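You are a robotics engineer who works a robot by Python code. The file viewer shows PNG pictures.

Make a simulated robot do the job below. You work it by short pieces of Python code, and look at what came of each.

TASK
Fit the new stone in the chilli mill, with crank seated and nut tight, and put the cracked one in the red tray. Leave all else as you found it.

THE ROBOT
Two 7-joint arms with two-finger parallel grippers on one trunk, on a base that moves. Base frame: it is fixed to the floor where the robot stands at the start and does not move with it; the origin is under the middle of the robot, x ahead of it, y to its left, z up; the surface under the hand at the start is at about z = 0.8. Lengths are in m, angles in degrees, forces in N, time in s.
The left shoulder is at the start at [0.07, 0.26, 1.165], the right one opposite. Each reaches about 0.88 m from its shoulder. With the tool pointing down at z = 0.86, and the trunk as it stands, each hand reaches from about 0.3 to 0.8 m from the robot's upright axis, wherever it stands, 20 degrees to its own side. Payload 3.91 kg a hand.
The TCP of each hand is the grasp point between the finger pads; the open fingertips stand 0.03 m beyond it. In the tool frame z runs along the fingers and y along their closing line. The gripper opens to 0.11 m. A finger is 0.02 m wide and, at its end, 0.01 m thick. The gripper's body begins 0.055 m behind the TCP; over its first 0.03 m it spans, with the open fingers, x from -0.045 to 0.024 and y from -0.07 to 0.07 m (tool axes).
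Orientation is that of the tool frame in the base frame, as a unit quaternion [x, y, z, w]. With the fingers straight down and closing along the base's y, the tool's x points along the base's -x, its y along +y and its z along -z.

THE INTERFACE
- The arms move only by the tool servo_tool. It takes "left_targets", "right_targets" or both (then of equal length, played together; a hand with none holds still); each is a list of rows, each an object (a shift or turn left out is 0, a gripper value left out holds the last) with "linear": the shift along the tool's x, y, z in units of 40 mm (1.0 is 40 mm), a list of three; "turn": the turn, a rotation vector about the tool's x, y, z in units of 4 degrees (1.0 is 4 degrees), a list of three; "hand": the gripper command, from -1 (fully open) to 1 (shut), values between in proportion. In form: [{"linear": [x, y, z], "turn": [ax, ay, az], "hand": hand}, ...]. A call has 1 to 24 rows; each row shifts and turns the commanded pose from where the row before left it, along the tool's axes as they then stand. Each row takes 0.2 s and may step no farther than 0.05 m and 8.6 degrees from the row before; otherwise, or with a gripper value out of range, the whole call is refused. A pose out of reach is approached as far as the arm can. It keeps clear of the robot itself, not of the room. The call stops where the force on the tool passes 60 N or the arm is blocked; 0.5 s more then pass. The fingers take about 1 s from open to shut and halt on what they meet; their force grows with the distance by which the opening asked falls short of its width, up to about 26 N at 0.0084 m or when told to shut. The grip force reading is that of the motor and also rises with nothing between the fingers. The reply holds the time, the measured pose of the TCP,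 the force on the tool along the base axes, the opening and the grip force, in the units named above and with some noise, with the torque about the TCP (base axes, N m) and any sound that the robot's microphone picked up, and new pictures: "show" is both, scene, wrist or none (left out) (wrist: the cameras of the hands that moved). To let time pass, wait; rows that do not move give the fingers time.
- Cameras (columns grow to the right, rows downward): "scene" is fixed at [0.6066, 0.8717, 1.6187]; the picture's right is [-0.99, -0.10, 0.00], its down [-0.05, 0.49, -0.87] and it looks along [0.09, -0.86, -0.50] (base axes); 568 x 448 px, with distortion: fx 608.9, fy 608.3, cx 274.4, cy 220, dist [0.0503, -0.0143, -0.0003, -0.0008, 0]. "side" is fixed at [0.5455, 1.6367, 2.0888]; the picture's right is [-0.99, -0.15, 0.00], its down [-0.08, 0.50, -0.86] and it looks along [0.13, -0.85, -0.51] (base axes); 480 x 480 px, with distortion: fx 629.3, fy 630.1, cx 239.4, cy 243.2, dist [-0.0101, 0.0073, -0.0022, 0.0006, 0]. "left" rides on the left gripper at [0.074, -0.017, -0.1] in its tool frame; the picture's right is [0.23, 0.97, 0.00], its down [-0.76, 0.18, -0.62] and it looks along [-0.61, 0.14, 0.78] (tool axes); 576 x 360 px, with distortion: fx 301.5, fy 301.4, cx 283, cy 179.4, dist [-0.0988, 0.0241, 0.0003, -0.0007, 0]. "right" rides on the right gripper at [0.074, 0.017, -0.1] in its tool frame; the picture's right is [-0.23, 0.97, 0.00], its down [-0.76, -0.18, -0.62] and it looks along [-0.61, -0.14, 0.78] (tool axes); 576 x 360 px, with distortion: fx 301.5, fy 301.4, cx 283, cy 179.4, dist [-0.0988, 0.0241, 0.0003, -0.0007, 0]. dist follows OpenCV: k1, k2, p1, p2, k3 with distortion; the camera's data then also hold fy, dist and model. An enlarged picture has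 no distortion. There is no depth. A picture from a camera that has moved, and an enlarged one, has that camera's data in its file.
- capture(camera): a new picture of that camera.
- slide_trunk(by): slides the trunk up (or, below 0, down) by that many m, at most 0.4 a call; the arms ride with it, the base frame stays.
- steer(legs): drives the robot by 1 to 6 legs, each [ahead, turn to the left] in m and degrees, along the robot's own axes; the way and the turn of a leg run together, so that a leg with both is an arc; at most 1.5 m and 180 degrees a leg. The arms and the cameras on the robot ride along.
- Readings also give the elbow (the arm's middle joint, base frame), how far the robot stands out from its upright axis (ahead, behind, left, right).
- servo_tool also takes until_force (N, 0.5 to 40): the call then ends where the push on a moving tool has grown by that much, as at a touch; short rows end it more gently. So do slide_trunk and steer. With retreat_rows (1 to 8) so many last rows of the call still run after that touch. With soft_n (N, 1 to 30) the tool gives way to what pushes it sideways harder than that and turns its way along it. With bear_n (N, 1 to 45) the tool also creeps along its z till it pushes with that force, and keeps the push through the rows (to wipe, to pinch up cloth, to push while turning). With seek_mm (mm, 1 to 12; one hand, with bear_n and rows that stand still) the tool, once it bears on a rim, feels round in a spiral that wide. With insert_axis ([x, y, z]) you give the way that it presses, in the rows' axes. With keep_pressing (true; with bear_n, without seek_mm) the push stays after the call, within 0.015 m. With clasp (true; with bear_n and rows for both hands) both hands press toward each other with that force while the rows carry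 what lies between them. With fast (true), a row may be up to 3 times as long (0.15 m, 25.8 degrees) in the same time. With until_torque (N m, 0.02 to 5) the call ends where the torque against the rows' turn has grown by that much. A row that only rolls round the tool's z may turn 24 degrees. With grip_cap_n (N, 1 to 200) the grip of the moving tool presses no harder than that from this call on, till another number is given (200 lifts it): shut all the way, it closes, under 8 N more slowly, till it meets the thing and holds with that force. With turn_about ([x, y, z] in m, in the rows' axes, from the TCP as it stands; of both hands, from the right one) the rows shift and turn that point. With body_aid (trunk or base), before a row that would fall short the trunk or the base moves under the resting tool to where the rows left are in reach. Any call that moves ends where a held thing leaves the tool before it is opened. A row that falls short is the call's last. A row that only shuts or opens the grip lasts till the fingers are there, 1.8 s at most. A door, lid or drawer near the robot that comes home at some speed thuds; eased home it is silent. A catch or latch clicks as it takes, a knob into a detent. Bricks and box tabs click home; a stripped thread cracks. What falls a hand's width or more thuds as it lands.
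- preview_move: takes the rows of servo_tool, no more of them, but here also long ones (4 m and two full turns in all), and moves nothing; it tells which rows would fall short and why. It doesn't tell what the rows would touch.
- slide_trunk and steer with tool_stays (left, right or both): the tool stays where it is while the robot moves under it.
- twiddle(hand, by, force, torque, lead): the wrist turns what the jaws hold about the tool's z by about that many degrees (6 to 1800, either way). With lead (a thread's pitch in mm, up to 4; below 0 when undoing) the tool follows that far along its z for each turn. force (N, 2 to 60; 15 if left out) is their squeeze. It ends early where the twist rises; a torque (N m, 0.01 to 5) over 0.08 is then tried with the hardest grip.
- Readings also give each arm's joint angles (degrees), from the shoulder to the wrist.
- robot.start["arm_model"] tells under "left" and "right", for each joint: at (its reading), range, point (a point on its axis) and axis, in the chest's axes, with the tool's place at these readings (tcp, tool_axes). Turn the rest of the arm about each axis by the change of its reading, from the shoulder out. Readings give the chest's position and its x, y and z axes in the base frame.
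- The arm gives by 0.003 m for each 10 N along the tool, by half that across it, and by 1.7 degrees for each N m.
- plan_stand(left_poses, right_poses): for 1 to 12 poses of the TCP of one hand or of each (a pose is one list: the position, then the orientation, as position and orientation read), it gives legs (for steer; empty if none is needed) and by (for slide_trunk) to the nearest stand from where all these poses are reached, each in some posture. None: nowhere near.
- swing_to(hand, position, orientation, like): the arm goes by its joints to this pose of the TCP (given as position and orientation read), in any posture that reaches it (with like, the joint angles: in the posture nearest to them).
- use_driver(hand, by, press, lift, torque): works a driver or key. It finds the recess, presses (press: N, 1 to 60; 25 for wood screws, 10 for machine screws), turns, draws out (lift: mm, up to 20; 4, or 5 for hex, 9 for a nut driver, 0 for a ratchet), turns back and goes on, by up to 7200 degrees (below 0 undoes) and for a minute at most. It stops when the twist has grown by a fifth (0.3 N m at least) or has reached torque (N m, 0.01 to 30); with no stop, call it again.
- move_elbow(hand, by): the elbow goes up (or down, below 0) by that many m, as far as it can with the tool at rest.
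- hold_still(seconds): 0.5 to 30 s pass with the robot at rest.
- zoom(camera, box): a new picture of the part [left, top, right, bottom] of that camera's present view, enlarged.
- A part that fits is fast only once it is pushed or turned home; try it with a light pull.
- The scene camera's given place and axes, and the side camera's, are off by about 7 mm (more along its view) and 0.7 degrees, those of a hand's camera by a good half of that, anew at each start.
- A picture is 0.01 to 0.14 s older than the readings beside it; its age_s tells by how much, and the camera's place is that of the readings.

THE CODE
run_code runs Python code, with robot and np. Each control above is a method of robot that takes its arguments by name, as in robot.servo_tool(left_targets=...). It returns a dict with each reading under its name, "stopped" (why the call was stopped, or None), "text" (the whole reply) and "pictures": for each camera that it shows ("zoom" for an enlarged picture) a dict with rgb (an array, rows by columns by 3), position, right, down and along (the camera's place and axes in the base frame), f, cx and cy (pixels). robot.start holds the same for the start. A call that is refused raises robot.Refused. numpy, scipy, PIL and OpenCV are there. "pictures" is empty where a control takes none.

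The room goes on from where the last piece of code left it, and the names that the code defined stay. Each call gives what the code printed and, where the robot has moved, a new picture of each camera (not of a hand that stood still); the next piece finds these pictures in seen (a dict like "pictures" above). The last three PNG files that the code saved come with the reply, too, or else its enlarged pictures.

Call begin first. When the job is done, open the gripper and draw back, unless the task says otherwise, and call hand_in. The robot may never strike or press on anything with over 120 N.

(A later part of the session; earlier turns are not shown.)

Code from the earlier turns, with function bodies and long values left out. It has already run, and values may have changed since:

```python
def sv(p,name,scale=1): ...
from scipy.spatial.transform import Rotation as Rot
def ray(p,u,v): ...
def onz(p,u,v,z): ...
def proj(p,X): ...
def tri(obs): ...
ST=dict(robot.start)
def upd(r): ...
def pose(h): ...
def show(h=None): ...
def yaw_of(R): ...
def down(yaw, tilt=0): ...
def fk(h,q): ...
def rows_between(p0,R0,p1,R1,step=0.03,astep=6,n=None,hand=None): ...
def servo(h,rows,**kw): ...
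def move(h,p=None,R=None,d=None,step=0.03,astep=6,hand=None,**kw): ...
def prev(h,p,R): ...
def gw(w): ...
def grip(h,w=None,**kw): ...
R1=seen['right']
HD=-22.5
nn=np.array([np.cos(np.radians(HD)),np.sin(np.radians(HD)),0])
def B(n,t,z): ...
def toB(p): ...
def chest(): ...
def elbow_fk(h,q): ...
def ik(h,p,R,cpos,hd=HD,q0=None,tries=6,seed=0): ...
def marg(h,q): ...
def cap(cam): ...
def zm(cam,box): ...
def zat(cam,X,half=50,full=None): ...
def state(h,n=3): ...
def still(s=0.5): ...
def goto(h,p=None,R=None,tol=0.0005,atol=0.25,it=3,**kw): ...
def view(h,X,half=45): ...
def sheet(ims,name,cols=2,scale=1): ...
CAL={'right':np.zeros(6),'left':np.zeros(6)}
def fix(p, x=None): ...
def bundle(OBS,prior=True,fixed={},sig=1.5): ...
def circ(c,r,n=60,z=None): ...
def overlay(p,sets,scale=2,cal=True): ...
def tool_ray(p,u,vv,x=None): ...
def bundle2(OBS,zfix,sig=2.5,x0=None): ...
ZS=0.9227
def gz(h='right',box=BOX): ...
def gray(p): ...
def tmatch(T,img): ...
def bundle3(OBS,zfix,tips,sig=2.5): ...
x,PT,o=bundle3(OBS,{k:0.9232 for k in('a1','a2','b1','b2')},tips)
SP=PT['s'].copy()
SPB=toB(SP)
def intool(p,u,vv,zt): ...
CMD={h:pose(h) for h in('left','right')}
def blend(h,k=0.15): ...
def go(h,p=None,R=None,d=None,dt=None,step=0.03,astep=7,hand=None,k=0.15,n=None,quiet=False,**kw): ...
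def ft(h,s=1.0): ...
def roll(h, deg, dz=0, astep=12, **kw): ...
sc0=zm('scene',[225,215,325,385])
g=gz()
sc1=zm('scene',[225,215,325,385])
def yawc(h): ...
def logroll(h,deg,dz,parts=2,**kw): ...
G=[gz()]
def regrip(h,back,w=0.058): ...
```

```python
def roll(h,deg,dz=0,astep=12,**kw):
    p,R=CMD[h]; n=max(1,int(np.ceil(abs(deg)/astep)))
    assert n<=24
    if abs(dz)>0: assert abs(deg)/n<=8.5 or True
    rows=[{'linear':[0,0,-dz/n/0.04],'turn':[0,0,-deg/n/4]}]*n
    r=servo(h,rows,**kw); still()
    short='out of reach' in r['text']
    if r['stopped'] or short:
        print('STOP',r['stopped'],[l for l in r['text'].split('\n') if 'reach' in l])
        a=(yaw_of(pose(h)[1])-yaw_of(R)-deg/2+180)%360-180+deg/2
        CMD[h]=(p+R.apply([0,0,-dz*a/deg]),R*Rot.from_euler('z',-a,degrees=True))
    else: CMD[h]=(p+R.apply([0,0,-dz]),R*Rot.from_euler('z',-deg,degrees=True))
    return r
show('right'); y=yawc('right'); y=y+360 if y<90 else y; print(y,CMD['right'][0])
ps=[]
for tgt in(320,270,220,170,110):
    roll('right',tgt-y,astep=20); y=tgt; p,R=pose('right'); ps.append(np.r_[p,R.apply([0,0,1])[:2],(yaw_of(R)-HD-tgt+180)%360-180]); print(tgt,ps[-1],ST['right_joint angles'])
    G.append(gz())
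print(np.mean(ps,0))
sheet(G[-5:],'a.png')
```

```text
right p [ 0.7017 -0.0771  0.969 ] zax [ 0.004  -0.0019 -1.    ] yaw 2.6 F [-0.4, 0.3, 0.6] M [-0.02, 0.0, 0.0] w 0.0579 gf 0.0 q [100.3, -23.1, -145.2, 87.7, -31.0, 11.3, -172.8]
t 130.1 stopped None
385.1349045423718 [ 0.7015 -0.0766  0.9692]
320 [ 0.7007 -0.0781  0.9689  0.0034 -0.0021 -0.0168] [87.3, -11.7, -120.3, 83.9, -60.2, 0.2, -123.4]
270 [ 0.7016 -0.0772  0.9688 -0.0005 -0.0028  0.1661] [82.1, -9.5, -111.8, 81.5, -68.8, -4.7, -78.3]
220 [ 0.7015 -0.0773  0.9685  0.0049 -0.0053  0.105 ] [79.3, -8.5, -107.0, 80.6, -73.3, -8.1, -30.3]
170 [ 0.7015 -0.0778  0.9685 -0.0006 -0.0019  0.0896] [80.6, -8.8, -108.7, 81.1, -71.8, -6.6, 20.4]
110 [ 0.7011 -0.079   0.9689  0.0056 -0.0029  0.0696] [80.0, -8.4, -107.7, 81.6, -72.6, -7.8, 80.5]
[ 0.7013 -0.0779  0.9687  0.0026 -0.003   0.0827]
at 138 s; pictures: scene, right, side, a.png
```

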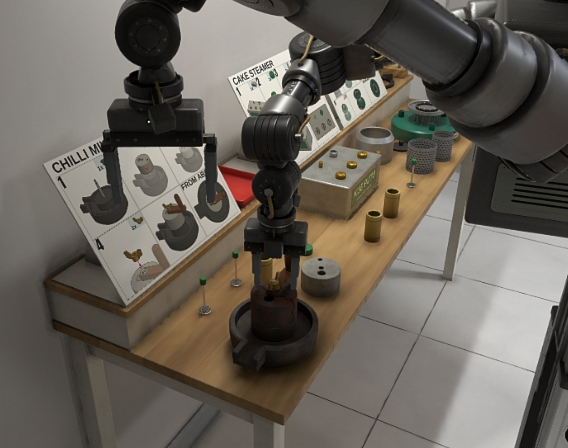

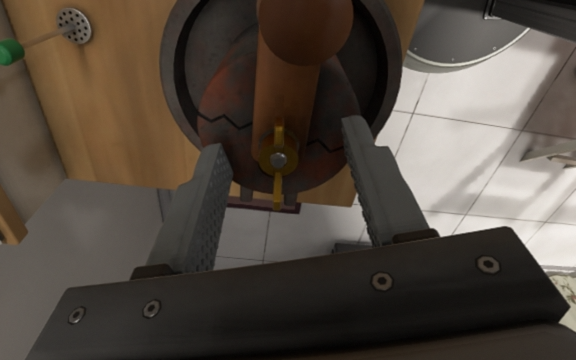

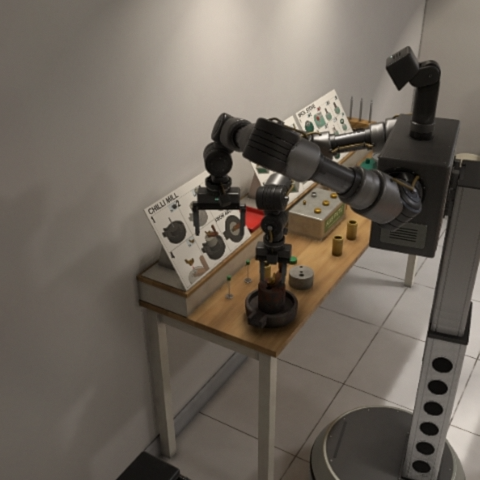

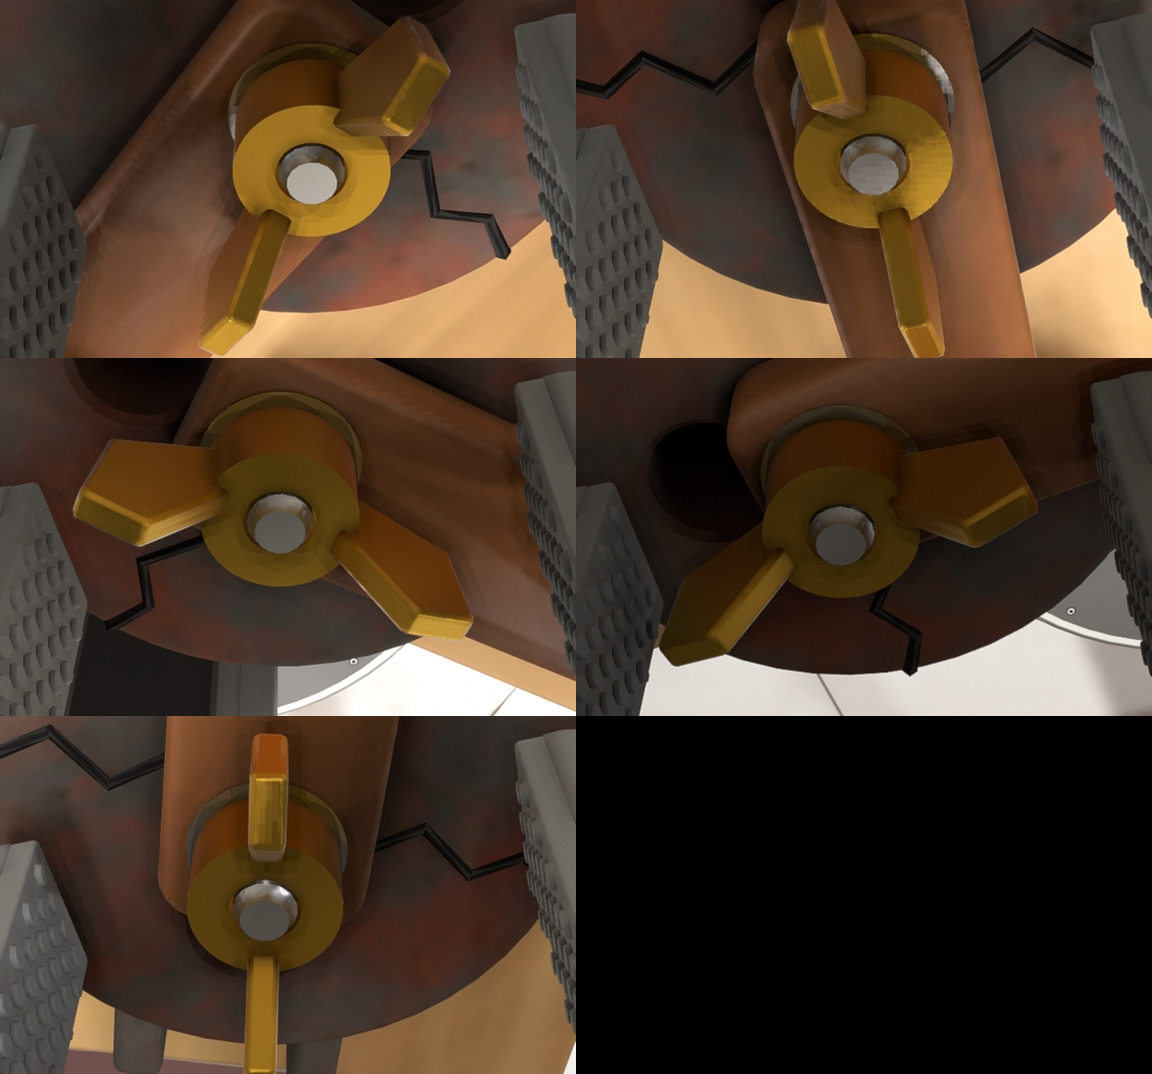

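```python
A=[];b=[]
for g,y,uv in zip(G[-5:],(320,270,220,170,110),[(311,183),(297.5,174),(280,175),(265,187),(265,204)]):
    e=intool(g,*uv,0.9687-SP[2])[:2]; Rm=down(HD+y).as_matrix().T[:2,:2]
    A.append(np.c_[Rm,np.eye(2)]); b.append(e)
sol,res,_,_=np.linalg.lstsq(np.vstack(A),np.concatenate(b),rcond=None); print(sol,np.sqrt(res/6))
Rn=Rot.from_rotvec(np.cross([0,0,-1],[0.0026,-0.003,-1]))*down(HD+110.1)
CMD['right']=(np.array([0.7013,-0.0779,0.9687]),Rn)
AX=np.array([0.7013+sol[0],-0.0779+sol[1]]); print(AX,SP); TOFF=sol[2:]
ZN=0.9687+0.0003
go('right',[*AX,ZN],down(HD+110),k=0)
G=[]
def undo_stroke(pitch=0.00125):
    global ZN
    grip('right',None); f1=ft('right',.5); w=ST['right_grip_width']
    r=roll('right',180,pitch/2,astep=15); f2=(r['right_ft_force'],r['right_moment'][2]); ZN+=pitch/2
    snd=[l for l in r['text'].split('\n') if 'sound' in l or 'hear' in l]
    fa=ft('right',.5)[0]; pa=pose('right')[0]
    go('right',d=[0,0,0.0015],k=0); fb=ft('right',.5)[0]; g=gz()
    print('w',w,ST['right_grip_width'],'F grip',f1[0],'end',f2,'rest',fa,'pull',fb,'z %.4f'%ZN,snd)
    G.append(g)
    held=fb[2]-fa[2]<-1.5
    return held
def undo_back():
    go('right',d=[0,0,-0.0015],k=0); grip('right',0.058); roll('right',-180,astep=20)
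for i in range(2):
    held=undo_stroke()
    if not held: break
    undo_back()
G.append(gz()); sheet(G,'a.png')
```

```text
[ 0.0025  0.0005 -0.0012  0.0013] [0.001]
[ 0.7038 -0.0774] [ 0.7043 -0.0773  0.9496]
w 0.0169 0.017 F grip [-1.3 -0.2  0.4] end ([1.0, 4.5, -2.9], -0.03) rest [ 0.1  5.1 -3.1] pull [ 2.   5.1 -7.5] z 0.9696 []
w 0.0171 0.0171 F grip [1.8 0.3 1.2] end ([2.2, 3.0, -0.3], -0.04) rest [ 2.2  3.8 -0.9] pull [ 2.9  4.1 -3.7] z 0.9702 []
at 165 s; pictures: scene, side, a.png
```

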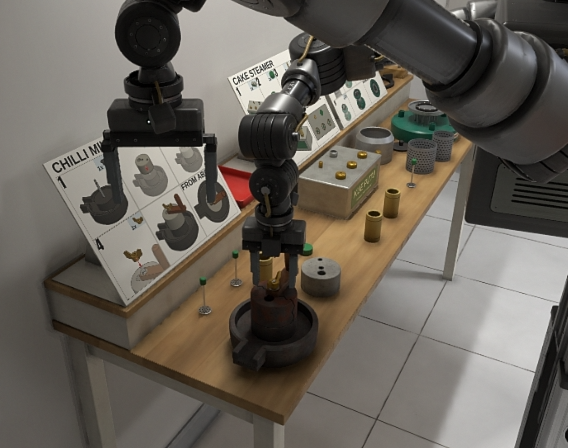

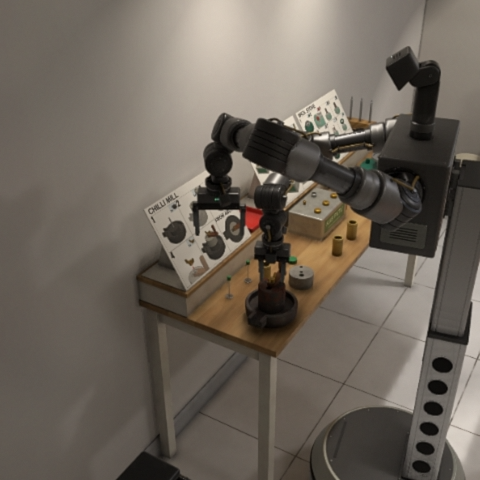

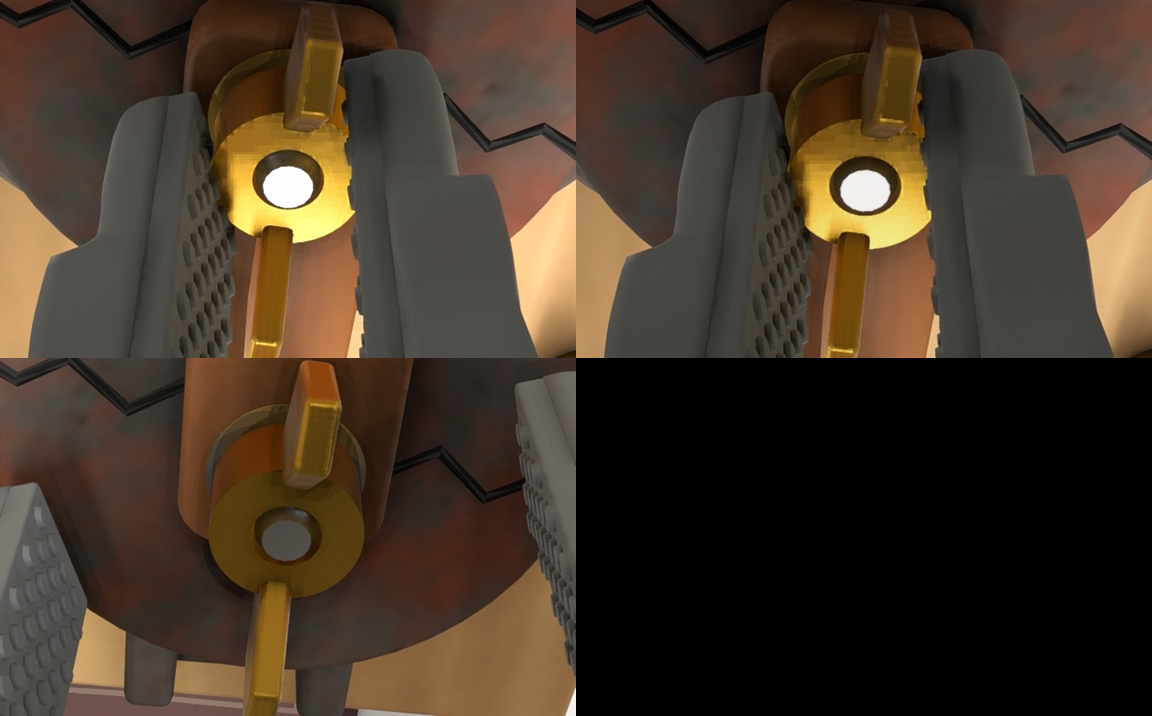

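```python
go('right',d=[0.0002,0.0004,0],k=0); AX=AX+[0.0002,0.0004]
roll('right',-15)
G=[]; nst=2
for i in range(5):
    held=undo_stroke(); nst+=1
    if not held: break
    undo_back()
G.append(gz()); sheet(G,'a.png'); print(nst,held,yawc('right'))
sv(zm('scene',[245,255,305,315]),'b.png',1.5)
```

```text
w 0.0179 0.0168 F grip [-1.5  0.6  0.2] end ([0.0, 3.8, -2.0], -0.04) rest [-0.8  3.4 -3. ] pull [-0.8  4.  -5.4] z 0.9709 []
w 0.0168 0.0168 F grip [-1.2 -0.5  0.1] end ([0.4, 3.3, 0.3], -0.04) rest [-0.4  4.4  0.5] pull [ 0.9  3.5 -2.4] z 0.9715 []
w 0.0167 0.0167 F grip [-0.2  1.8  0.8] end ([1.1, 2.6, 0.0], 0.0) rest [0.5 2.5 0.1] pull [ 2.3  2.1 -1.9] z 0.9721 []
w 0.0169 0.0169 F grip [-2.1  1.9  0.7] end ([-0.2, 3.2, -0.2], -0.01) rest [-1.1  2.3  0.1] pull [-0.8  2.7 -3.9] z 0.9727 []
w 0.0166 0.0166 F grip [-0.5  1.1 -0.3] end ([1.9, 2.1, -1.0], -0.05) rest [ 1.6  2.4 -2.2] pull [ 1.5  2.9 -6.6] z 0.9734 []
7 True 95.0
at 225 s; pictures: scene, right, side, a.png, b.png
```

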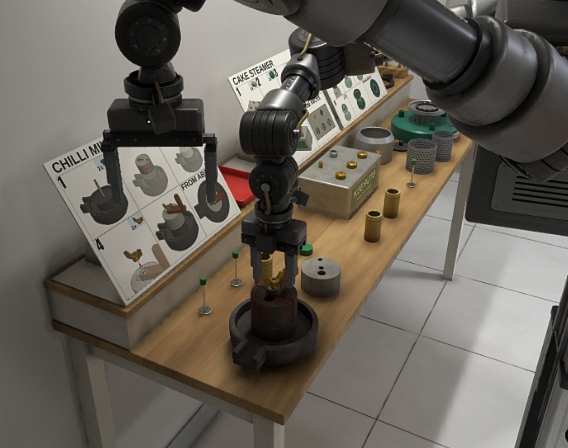

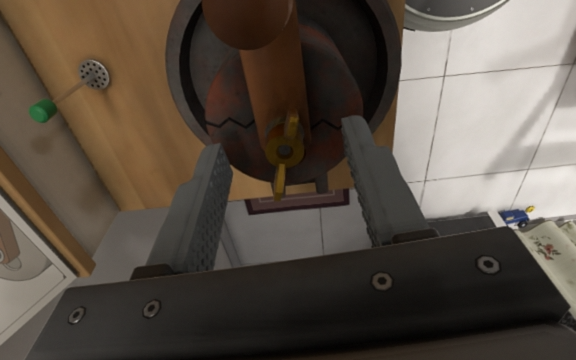

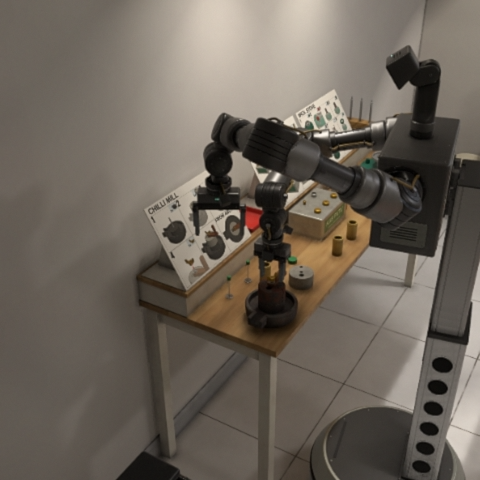

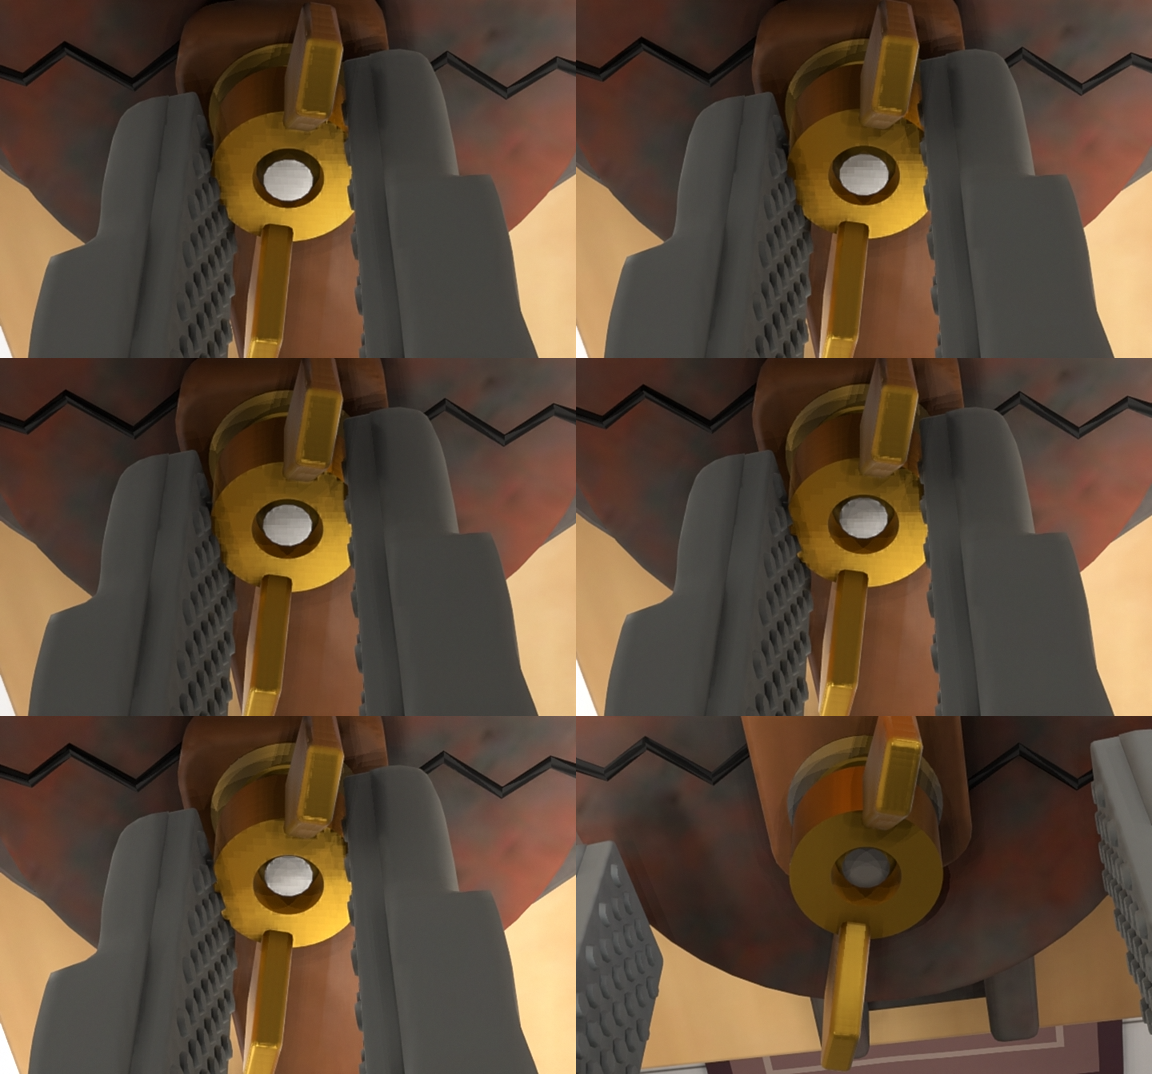

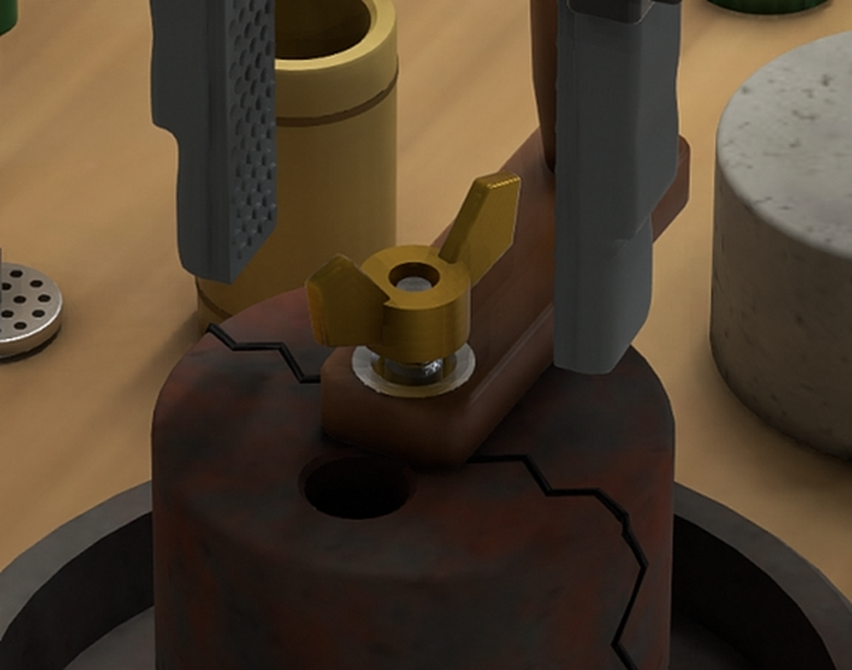

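```python
print(pose('right')[0],CMD['right'][0])
go('right',d=[0,0.0002,-0.001],k=0); ZN-=0.001
G=[]
for i in range(5):
    held=undo_stroke(0.0011); nst+=1
    if not held: break
    undo_back()
G.append(gz()); sheet(G,'a.png'); print(nst,held,yawc('right'),pose('right')[0])
sv(zm('scene',[245,255,305,315]),'b.png',1.5)
```

```text
[ 0.7036 -0.0762  0.9768] [ 0.704  -0.077   0.9734]
reading off by [-0.     -0.0006  0.0049]
reading off by [-0.001  -0.0008  0.0048]
w 0.0168 0.0168 F grip [-2.6  0.5 -0.5] end ([0.6, -0.2, -0.7], 0.0) rest [-0.1 -0.1 -0.7] pull [-0.1 -1.7  1.2] z 0.9729 []
8 False 275.0 [ 0.703  -0.0777  0.9792]
at 233 s; pictures: scene, right, side, a.png, b.png
```

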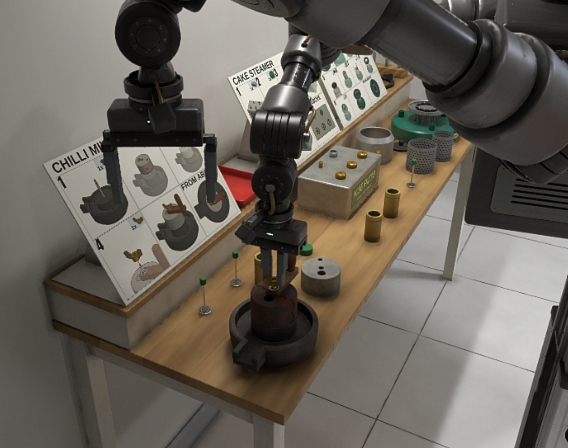

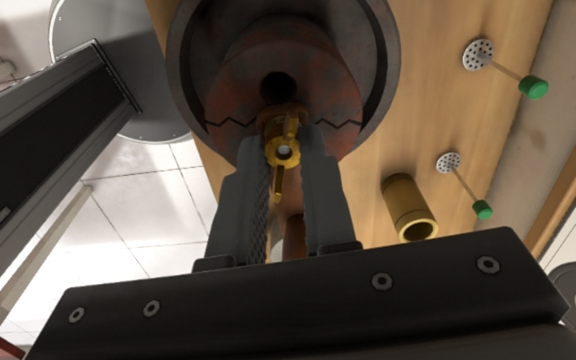

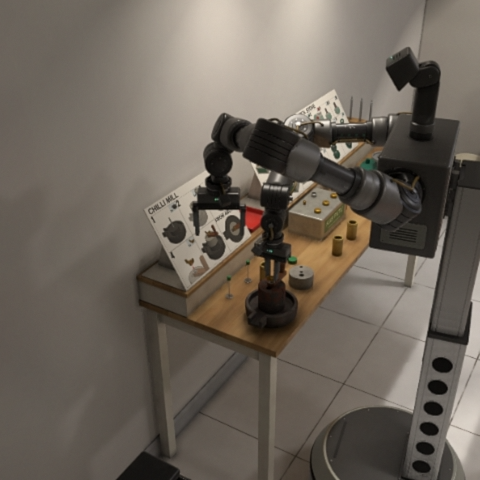

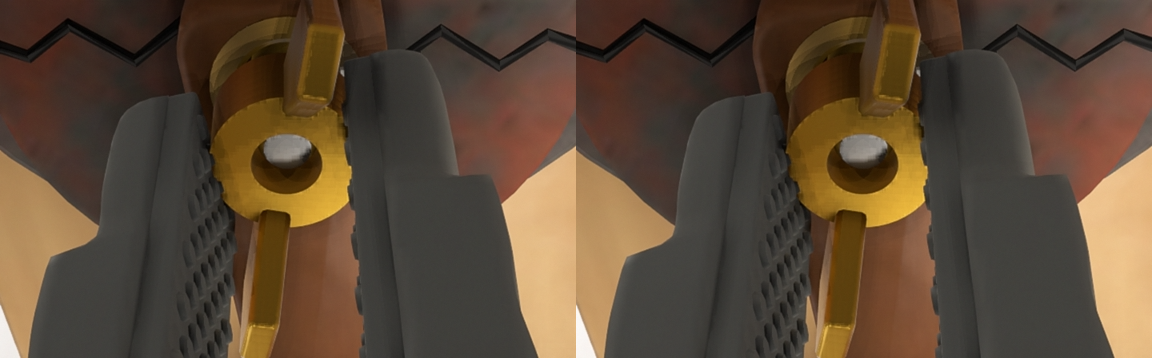

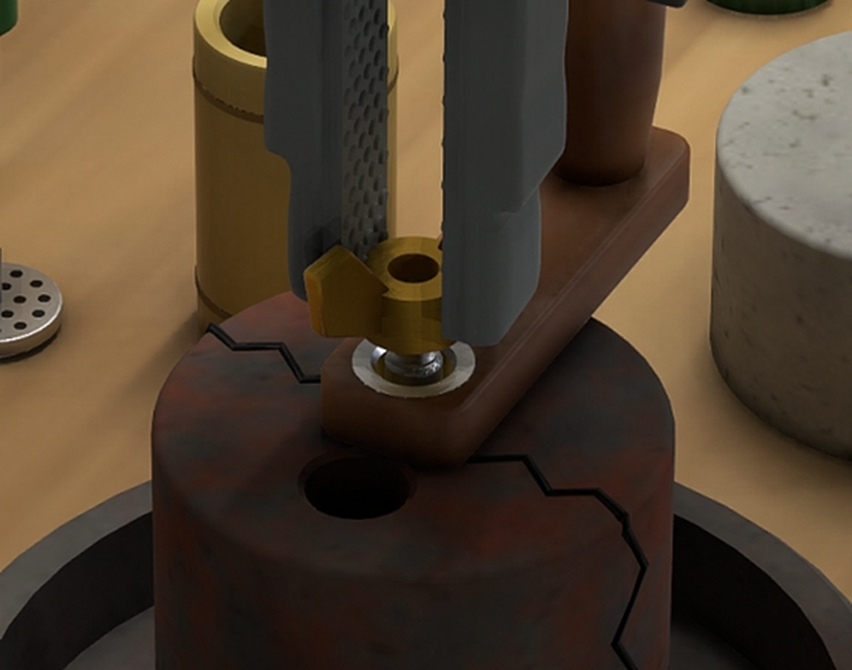

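```python
def resync(h,k=1.0): blend(h,k)
CMD['right']=(np.array([0.7038,-0.0772,0.9792]),CMD['right'][1])
g_off=G[-1]; Z_OFF=0.9792
go('right',d=[0,0,0.004],step=0.001,k=0,until_force=6); print(ft('right'))
if not ST['stopped']:
    go('right',d=[0,0,0.016],step=0.003,k=0,until_force=6); print(ft('right')); show('right')
g=gz(); sv(g,'a.png',2); g_nut_lift=g
sv(zm('scene',[245,250,305,310]),'b.png',1.5)
```

```text
(array([ 0.3,  0.2, -0.5]), array([-0.02,  0.  ,  0.  ]))
(array([-0.5,  0.7,  0.1]), array([-0.01, -0.01,  0.01]))
right p [ 0.7028 -0.0774  0.9976] zax [ 0.0012 -0.0016 -1.    ] yaw -107.7 F [-0.5, 0.7, 0.1] M [-0.01, -0.01, 0.01] w 0.0168 gf 25.9 q [93.3, -12.2, -121.5, 87.5, -58.1, 4.5, -74.6]
t 238.8 stopped None
at 239 s; pictures: scene, right, side, a.png, b.png
```

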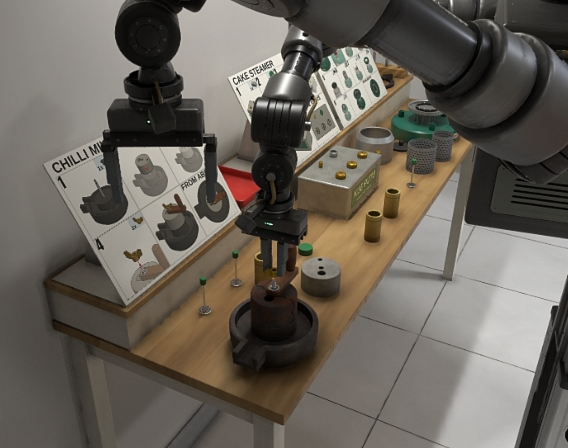

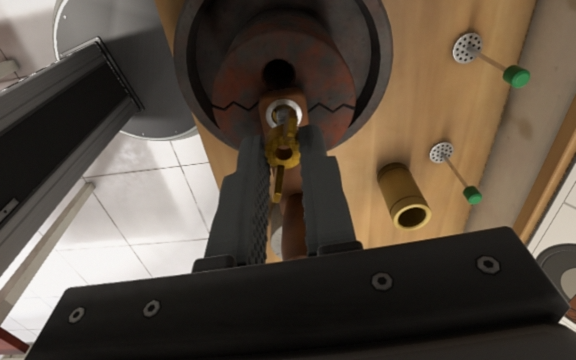

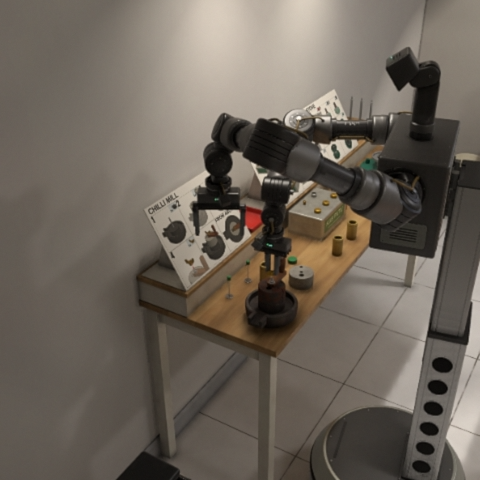

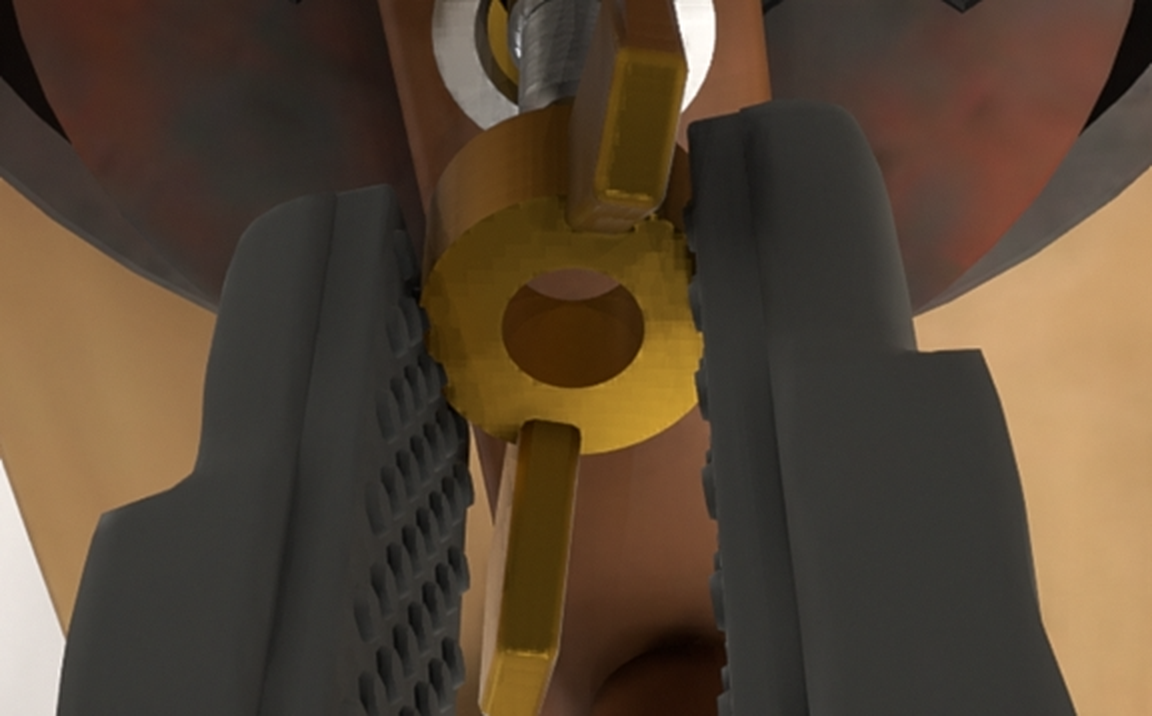

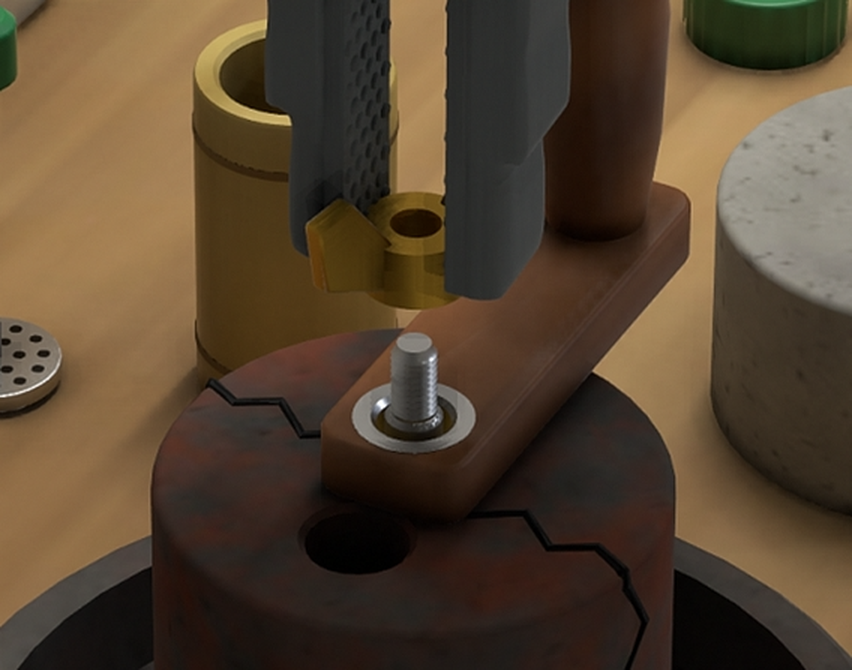

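```python
R1['h']='right'
for uv in[(249,52),(152,76)]: print(toB(onz(fix(R1),*uv,0.865)))
go('right',d=[0,0,0.06])
roll('right',-95,astep=15)
NUTP=B(0.665,-0.145,0)
go('right',NUTP+[0,0,1.05],down(HD+180))
go('right',NUTP+[0,0,0.90],down(HD+180),k=0.3)
go('right',NUTP+[0,0,0.85],down(HD+180),k=0.3,step=0.015); show('right')
sv(zm('scene',[280,200,400,320]),'b.png',1.5)
```

```text
[ 0.6453 -0.276   0.865 ]
[ 0.6429 -0.4235  0.865 ]
right p [ 0.559  -0.3869  0.8502] zax [ 0.0027  0.0035 -1.    ] yaw 157.5 F [0.1, 0.6, -0.5] M [0.0, -0.01, 0.01] w 0.0168 gf 26.3 q [67.1, 39.0, -120.7, 103.8, -48.4, -27.1, -20.4]
t 250.9 stopped None
at 251 s; pictures: scene, right, side, b.png
```

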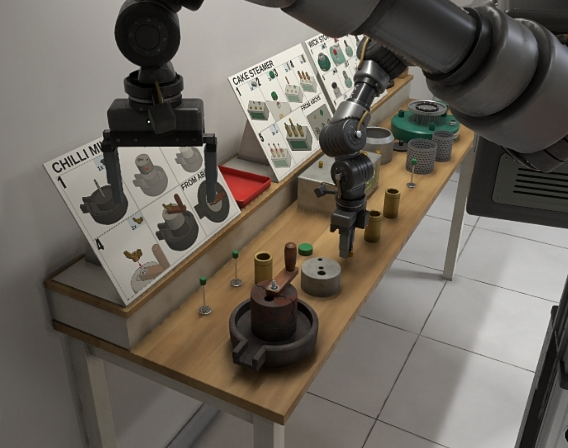

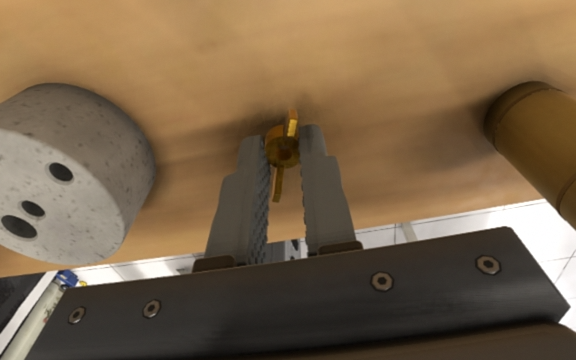

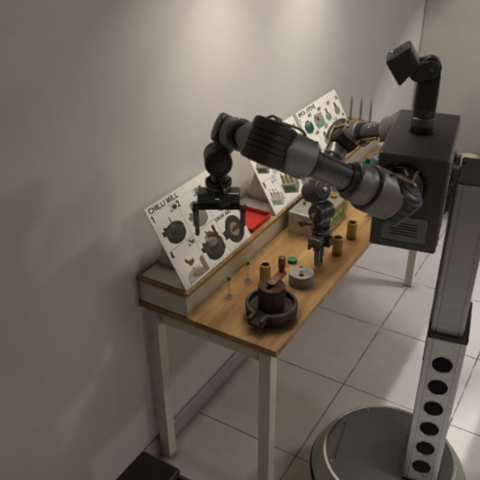

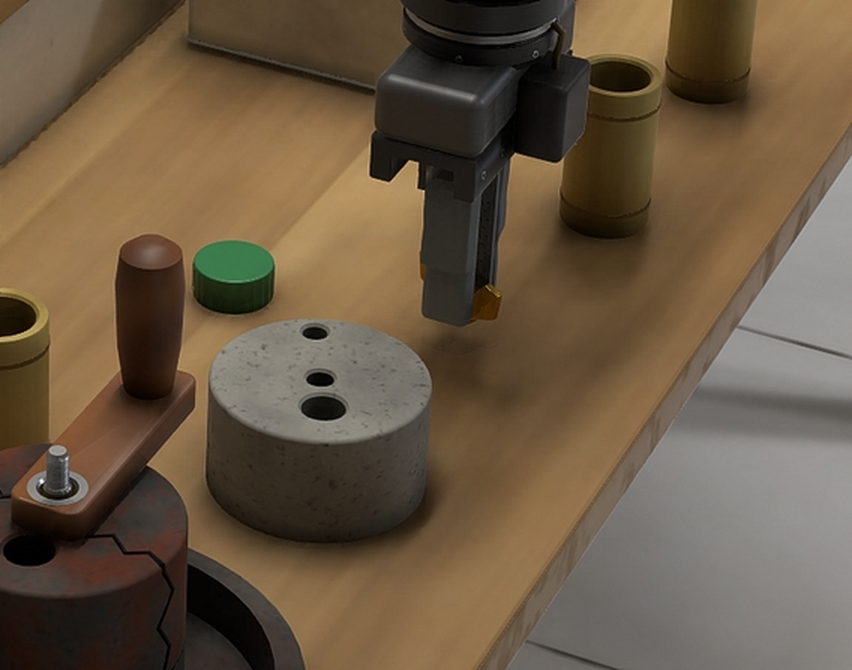

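```python
r=go('right',d=[0,0,-0.010],step=0.003,k=0,until_force=2.5)
if not r['stopped']: r=go('right',d=[0,0,-0.02],step=0.001,k=0,until_force=2.5)
print(ft('right')); show('right'); NUT_PLACE=(pose('right')[0].copy(),CMD['right'][1]); print(CMD['right'][0])
if r['stopped']:
    g_nut_down=gz()
    grip('right',0.024); grip('right',0.04); g_nut_open=gz()
    go('right',d=[0,0,0.04],step=0.01,k=0.3)
    sheet([g_nut_down,g_nut_open],'a.png')
    vn=view('right',NUTP+[0,0,0.805],40); sv(vn,'b.png')
```

```text
STOP stopped in row 7 (right hand): the force on the tool changed by as much as was asked; the commanded pose now lies on the row's line, as far along as the tool got []
(array([ 0. , -0.9,  0.5]), array([-0.01,  0.01,  0.02]))
right p [ 0.5592 -0.3886  0.8361] zax [ 0.0047  0.0031 -1.    ] yaw 157.5 F [0.0, -0.9, 0.5] M [-0.01, 0.01, 0.02] w 0.0168 gf 25.9 q [65.3, 38.3, -120.7, 101.2, -46.6, -27.1, -22.3]
t 255.8 stopped None
[ 0.5589 -0.388   0.8361]
at 259 s; pictures: scene, right, side, a.png, b.png
```

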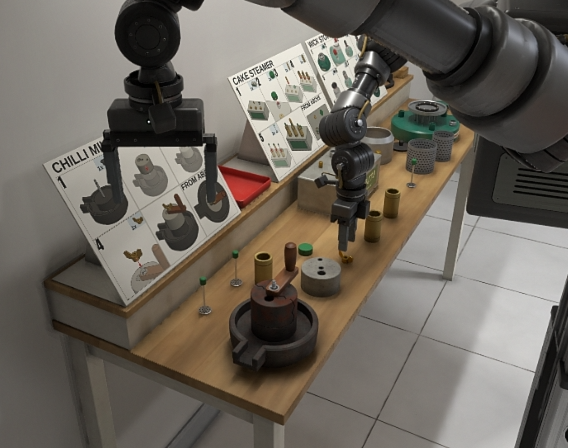

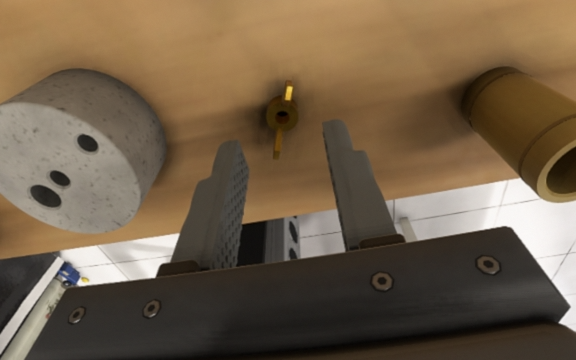

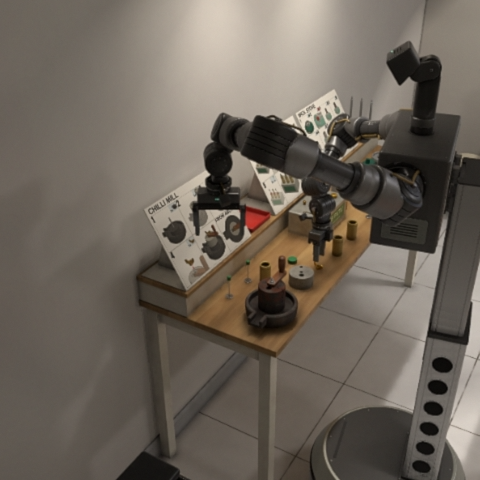

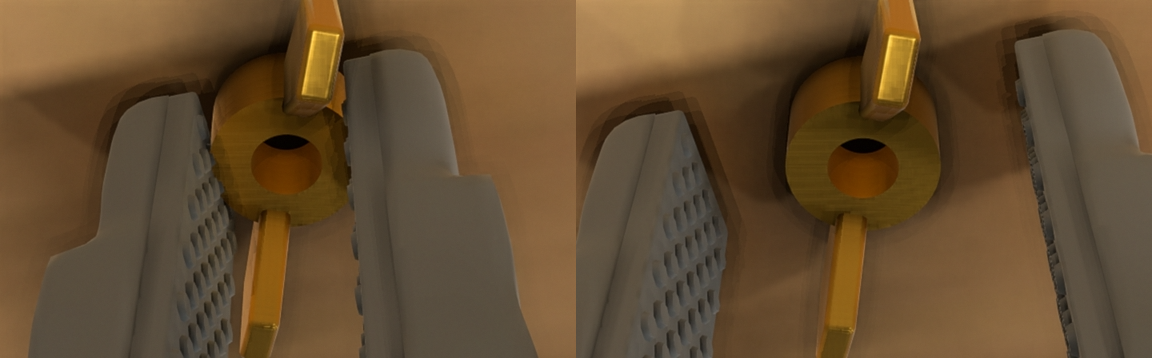

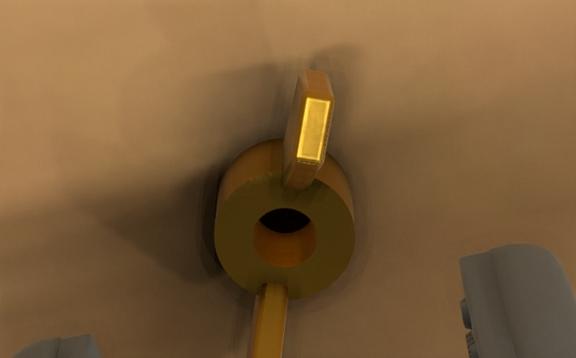

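```python
go('right',NUTP+[0,0,1.0]); go('right',B(0.66,-0.17,1.10))
CMD['left']=pose('left')
VL=[]
gp=B(SPB[0],SPB[1]-0.036,0)
go('left',B(SPB[0],SPB[1]+0.05,1.12),down(HD-90),k=0.4,hand=gw(0.05))
VL.append(view('left',SP-[0,0,.02],45))
for (dn,dt_,z,y) in[(0,-0.036,1.06,-150),(0,-0.036,1.06,-210),(0,-0.036,1.06,-90)]:
    go('left',B(SPB[0]+dn,SPB[1]+dt_,z),down(HD+y),k=0.3,astep=8); show('left')
    VL.append(view('left',SP-[0,0,.02],55))
sheet(VL,'a.png')
```

```text
left p [ 0.6904 -0.111   1.0597] zax [ 0.0019  0.0021 -1.    ] yaw -172.4 F [0.1, 0.1, 0.2] M [0.07, 0.02, 0.0] w 0.0502 gf 0.1 q [103.8, -5.2, -125.6, 102.7, -51.5, 5.9, 35.3]
t 268.1 stopped None
left p [ 0.6908 -0.1103  1.0595] zax [ 0.0018  0.0036 -1.    ] yaw 127.7 F [-0.1, -0.3, -0.4] M [-0.05, -0.01, 0.02] w 0.0502 gf 0.0 q [105.3, -5.9, -127.2, 103.2, -49.4, 6.6, -23.7]
t 270.7 stopped None
left p [ 0.6911 -0.1101  1.0595] zax [ 0.0011 -0.0017 -1.    ] yaw -112.4 F [0.4, 0.2, 0.4] M [0.0, -0.01, 0.02] w 0.0502 gf 0.0 q [95.1, -0.6, -113.1, 100.8, -66.3, 0.6, 90.4]
t 274.6 stopped None
at 275 s; pictures: scene, right, left, side, a.png
```

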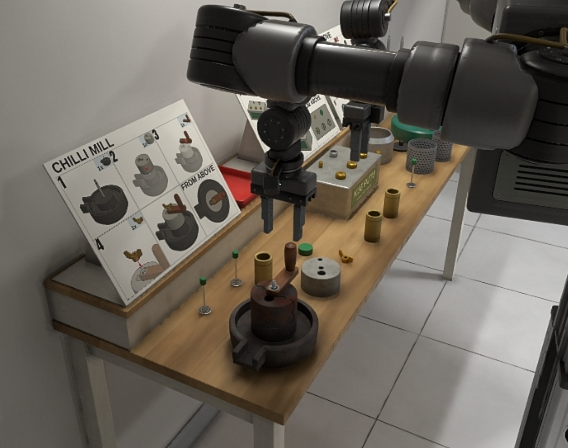

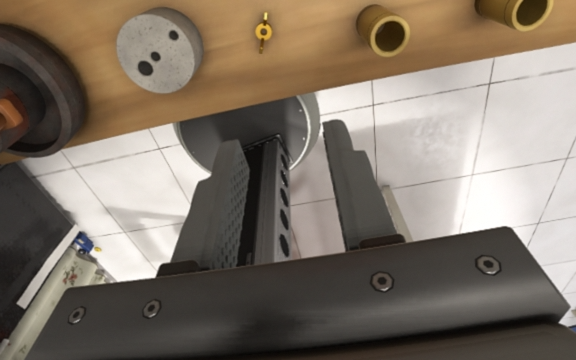

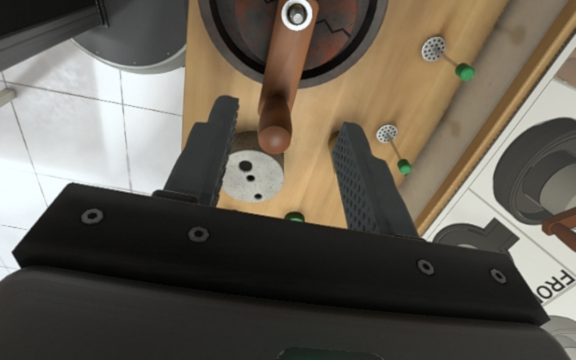

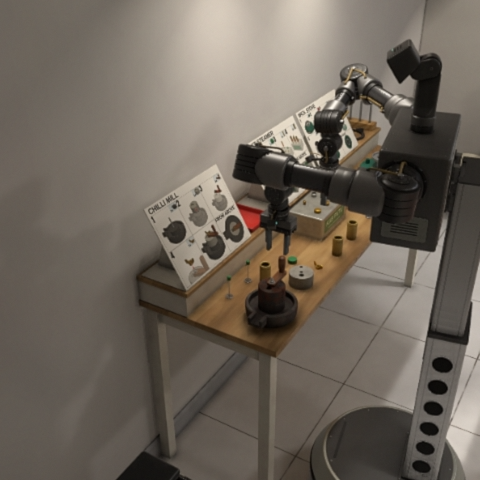

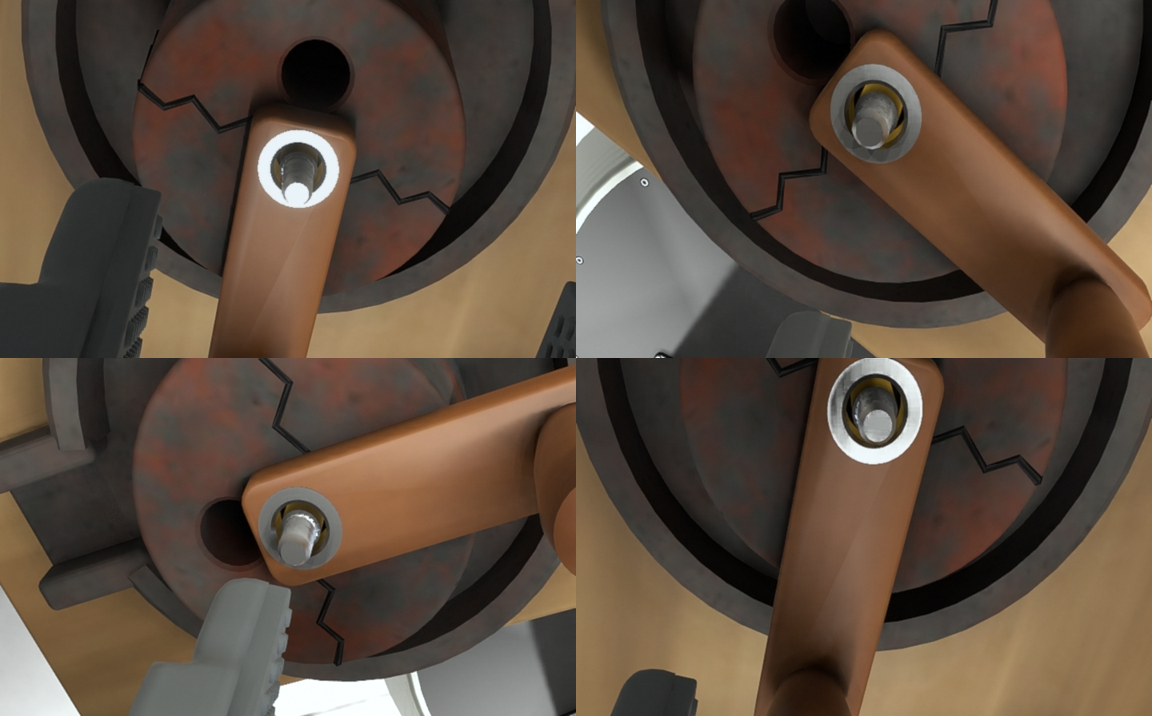

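```python
rawL={0:dict(s=(297,196),a1=(220,130),a2=(194,99),a3=(165,107),b1=(380,172),b2=(400,201),b3=(428,194)),
1:dict(s=(871.5,132),a1=(824,171),a2=(781,176),a3=(779,208),b1=(943,29),b2=(992,23)),
2:dict(s=(294,552),a1=(331,591),a2=(320,621),a3=(340,640),b1=(276,426),b2=(290,383)),
3:dict(s=(877,427),a1=(780,374),b1=(963,430),b2=(985,469),b3=(1020,459))}
OBSL=[(VL[i],k,uv[0]%576,uv[1]%358) for i,d in rawL.items() for k,uv in d.items()]
x,PTL,o=bundle2(OBSL,{k:0.9232 for k in('a1','a2','b1','b2')}); CAL['left']=x
for k in PTL: print(k,PTL[k],PTL[k]-PT[k])
q=fix(VL[3]); ZB=ZS+0.011
for uv in[(815-576,400-358),(765-576,680-358),(940-576,410-358),(880-576,680-358)]: print(toB(onz(q,*uv,ZB)))
SL=PTL['s'].copy(); SLB=toB(SL); print(SLB)
go('left',B(SLB[0],SLB[1]-0.036,1.00),down(HD-90),k=0.3,step=0.015,until_force=5)
go('left',B(SLB[0],SLB[1]-0.036,0.972),down(HD-90),k=0.3,step=0.01,until_force=4); show('left')
BOXL=[150,10,438,190]
gl=gz('left',BOXL); sv(gl,'a.png',2)
sv(zm('scene',[235,215,325,325]),'b.png',2)
```

```text
rms px 0.8081837558455336 cal mm [-1.9929  3.625  -1.7624] deg [-0.5204 -0.0411 -0.0888]
a1 [ 0.6843 -0.0683  0.9232] [ 0.     -0.0001  0.    ]
a2 [ 0.6795 -0.059   0.9232] [0.0002 0.0002 0.    ]
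a3 [ 0.6717 -0.0599  0.9235] [ 0.0004 -0.0001  0.0008]
b1 [ 0.7244 -0.0865  0.9232] [ 0.0004 -0.0002  0.    ]
b2 [ 0.7291 -0.0961  0.9232] [ 0.0001 -0.0004  0.    ]
b3 [ 0.7371 -0.0948  0.9235] [ 0.0004 -0.      0.0007]
s [ 0.7043 -0.0777  0.9502] [ 0.     -0.0004  0.0006]
[0.667  0.1971 0.9337]
[0.6682 0.1306 0.9337]
[0.6943 0.2014 0.9337]
[0.6978 0.1375 0.9337]
[0.6804 0.1977 0.9502]
left p [ 0.69   -0.1102  0.9732] zax [ 0.0011 -0.0017 -1.    ] yaw -112.6 F [-0.4, -0.6, 0.7] M [0.02, 0.01, 0.01] w 0.0502 gf 0.0 q [85.0, -2.4, -118.5, 91.8, -61.8, -5.9, 83.8]
t 279.9 stopped None
at 280 s; pictures: scene, left, side, a.png, b.png
```

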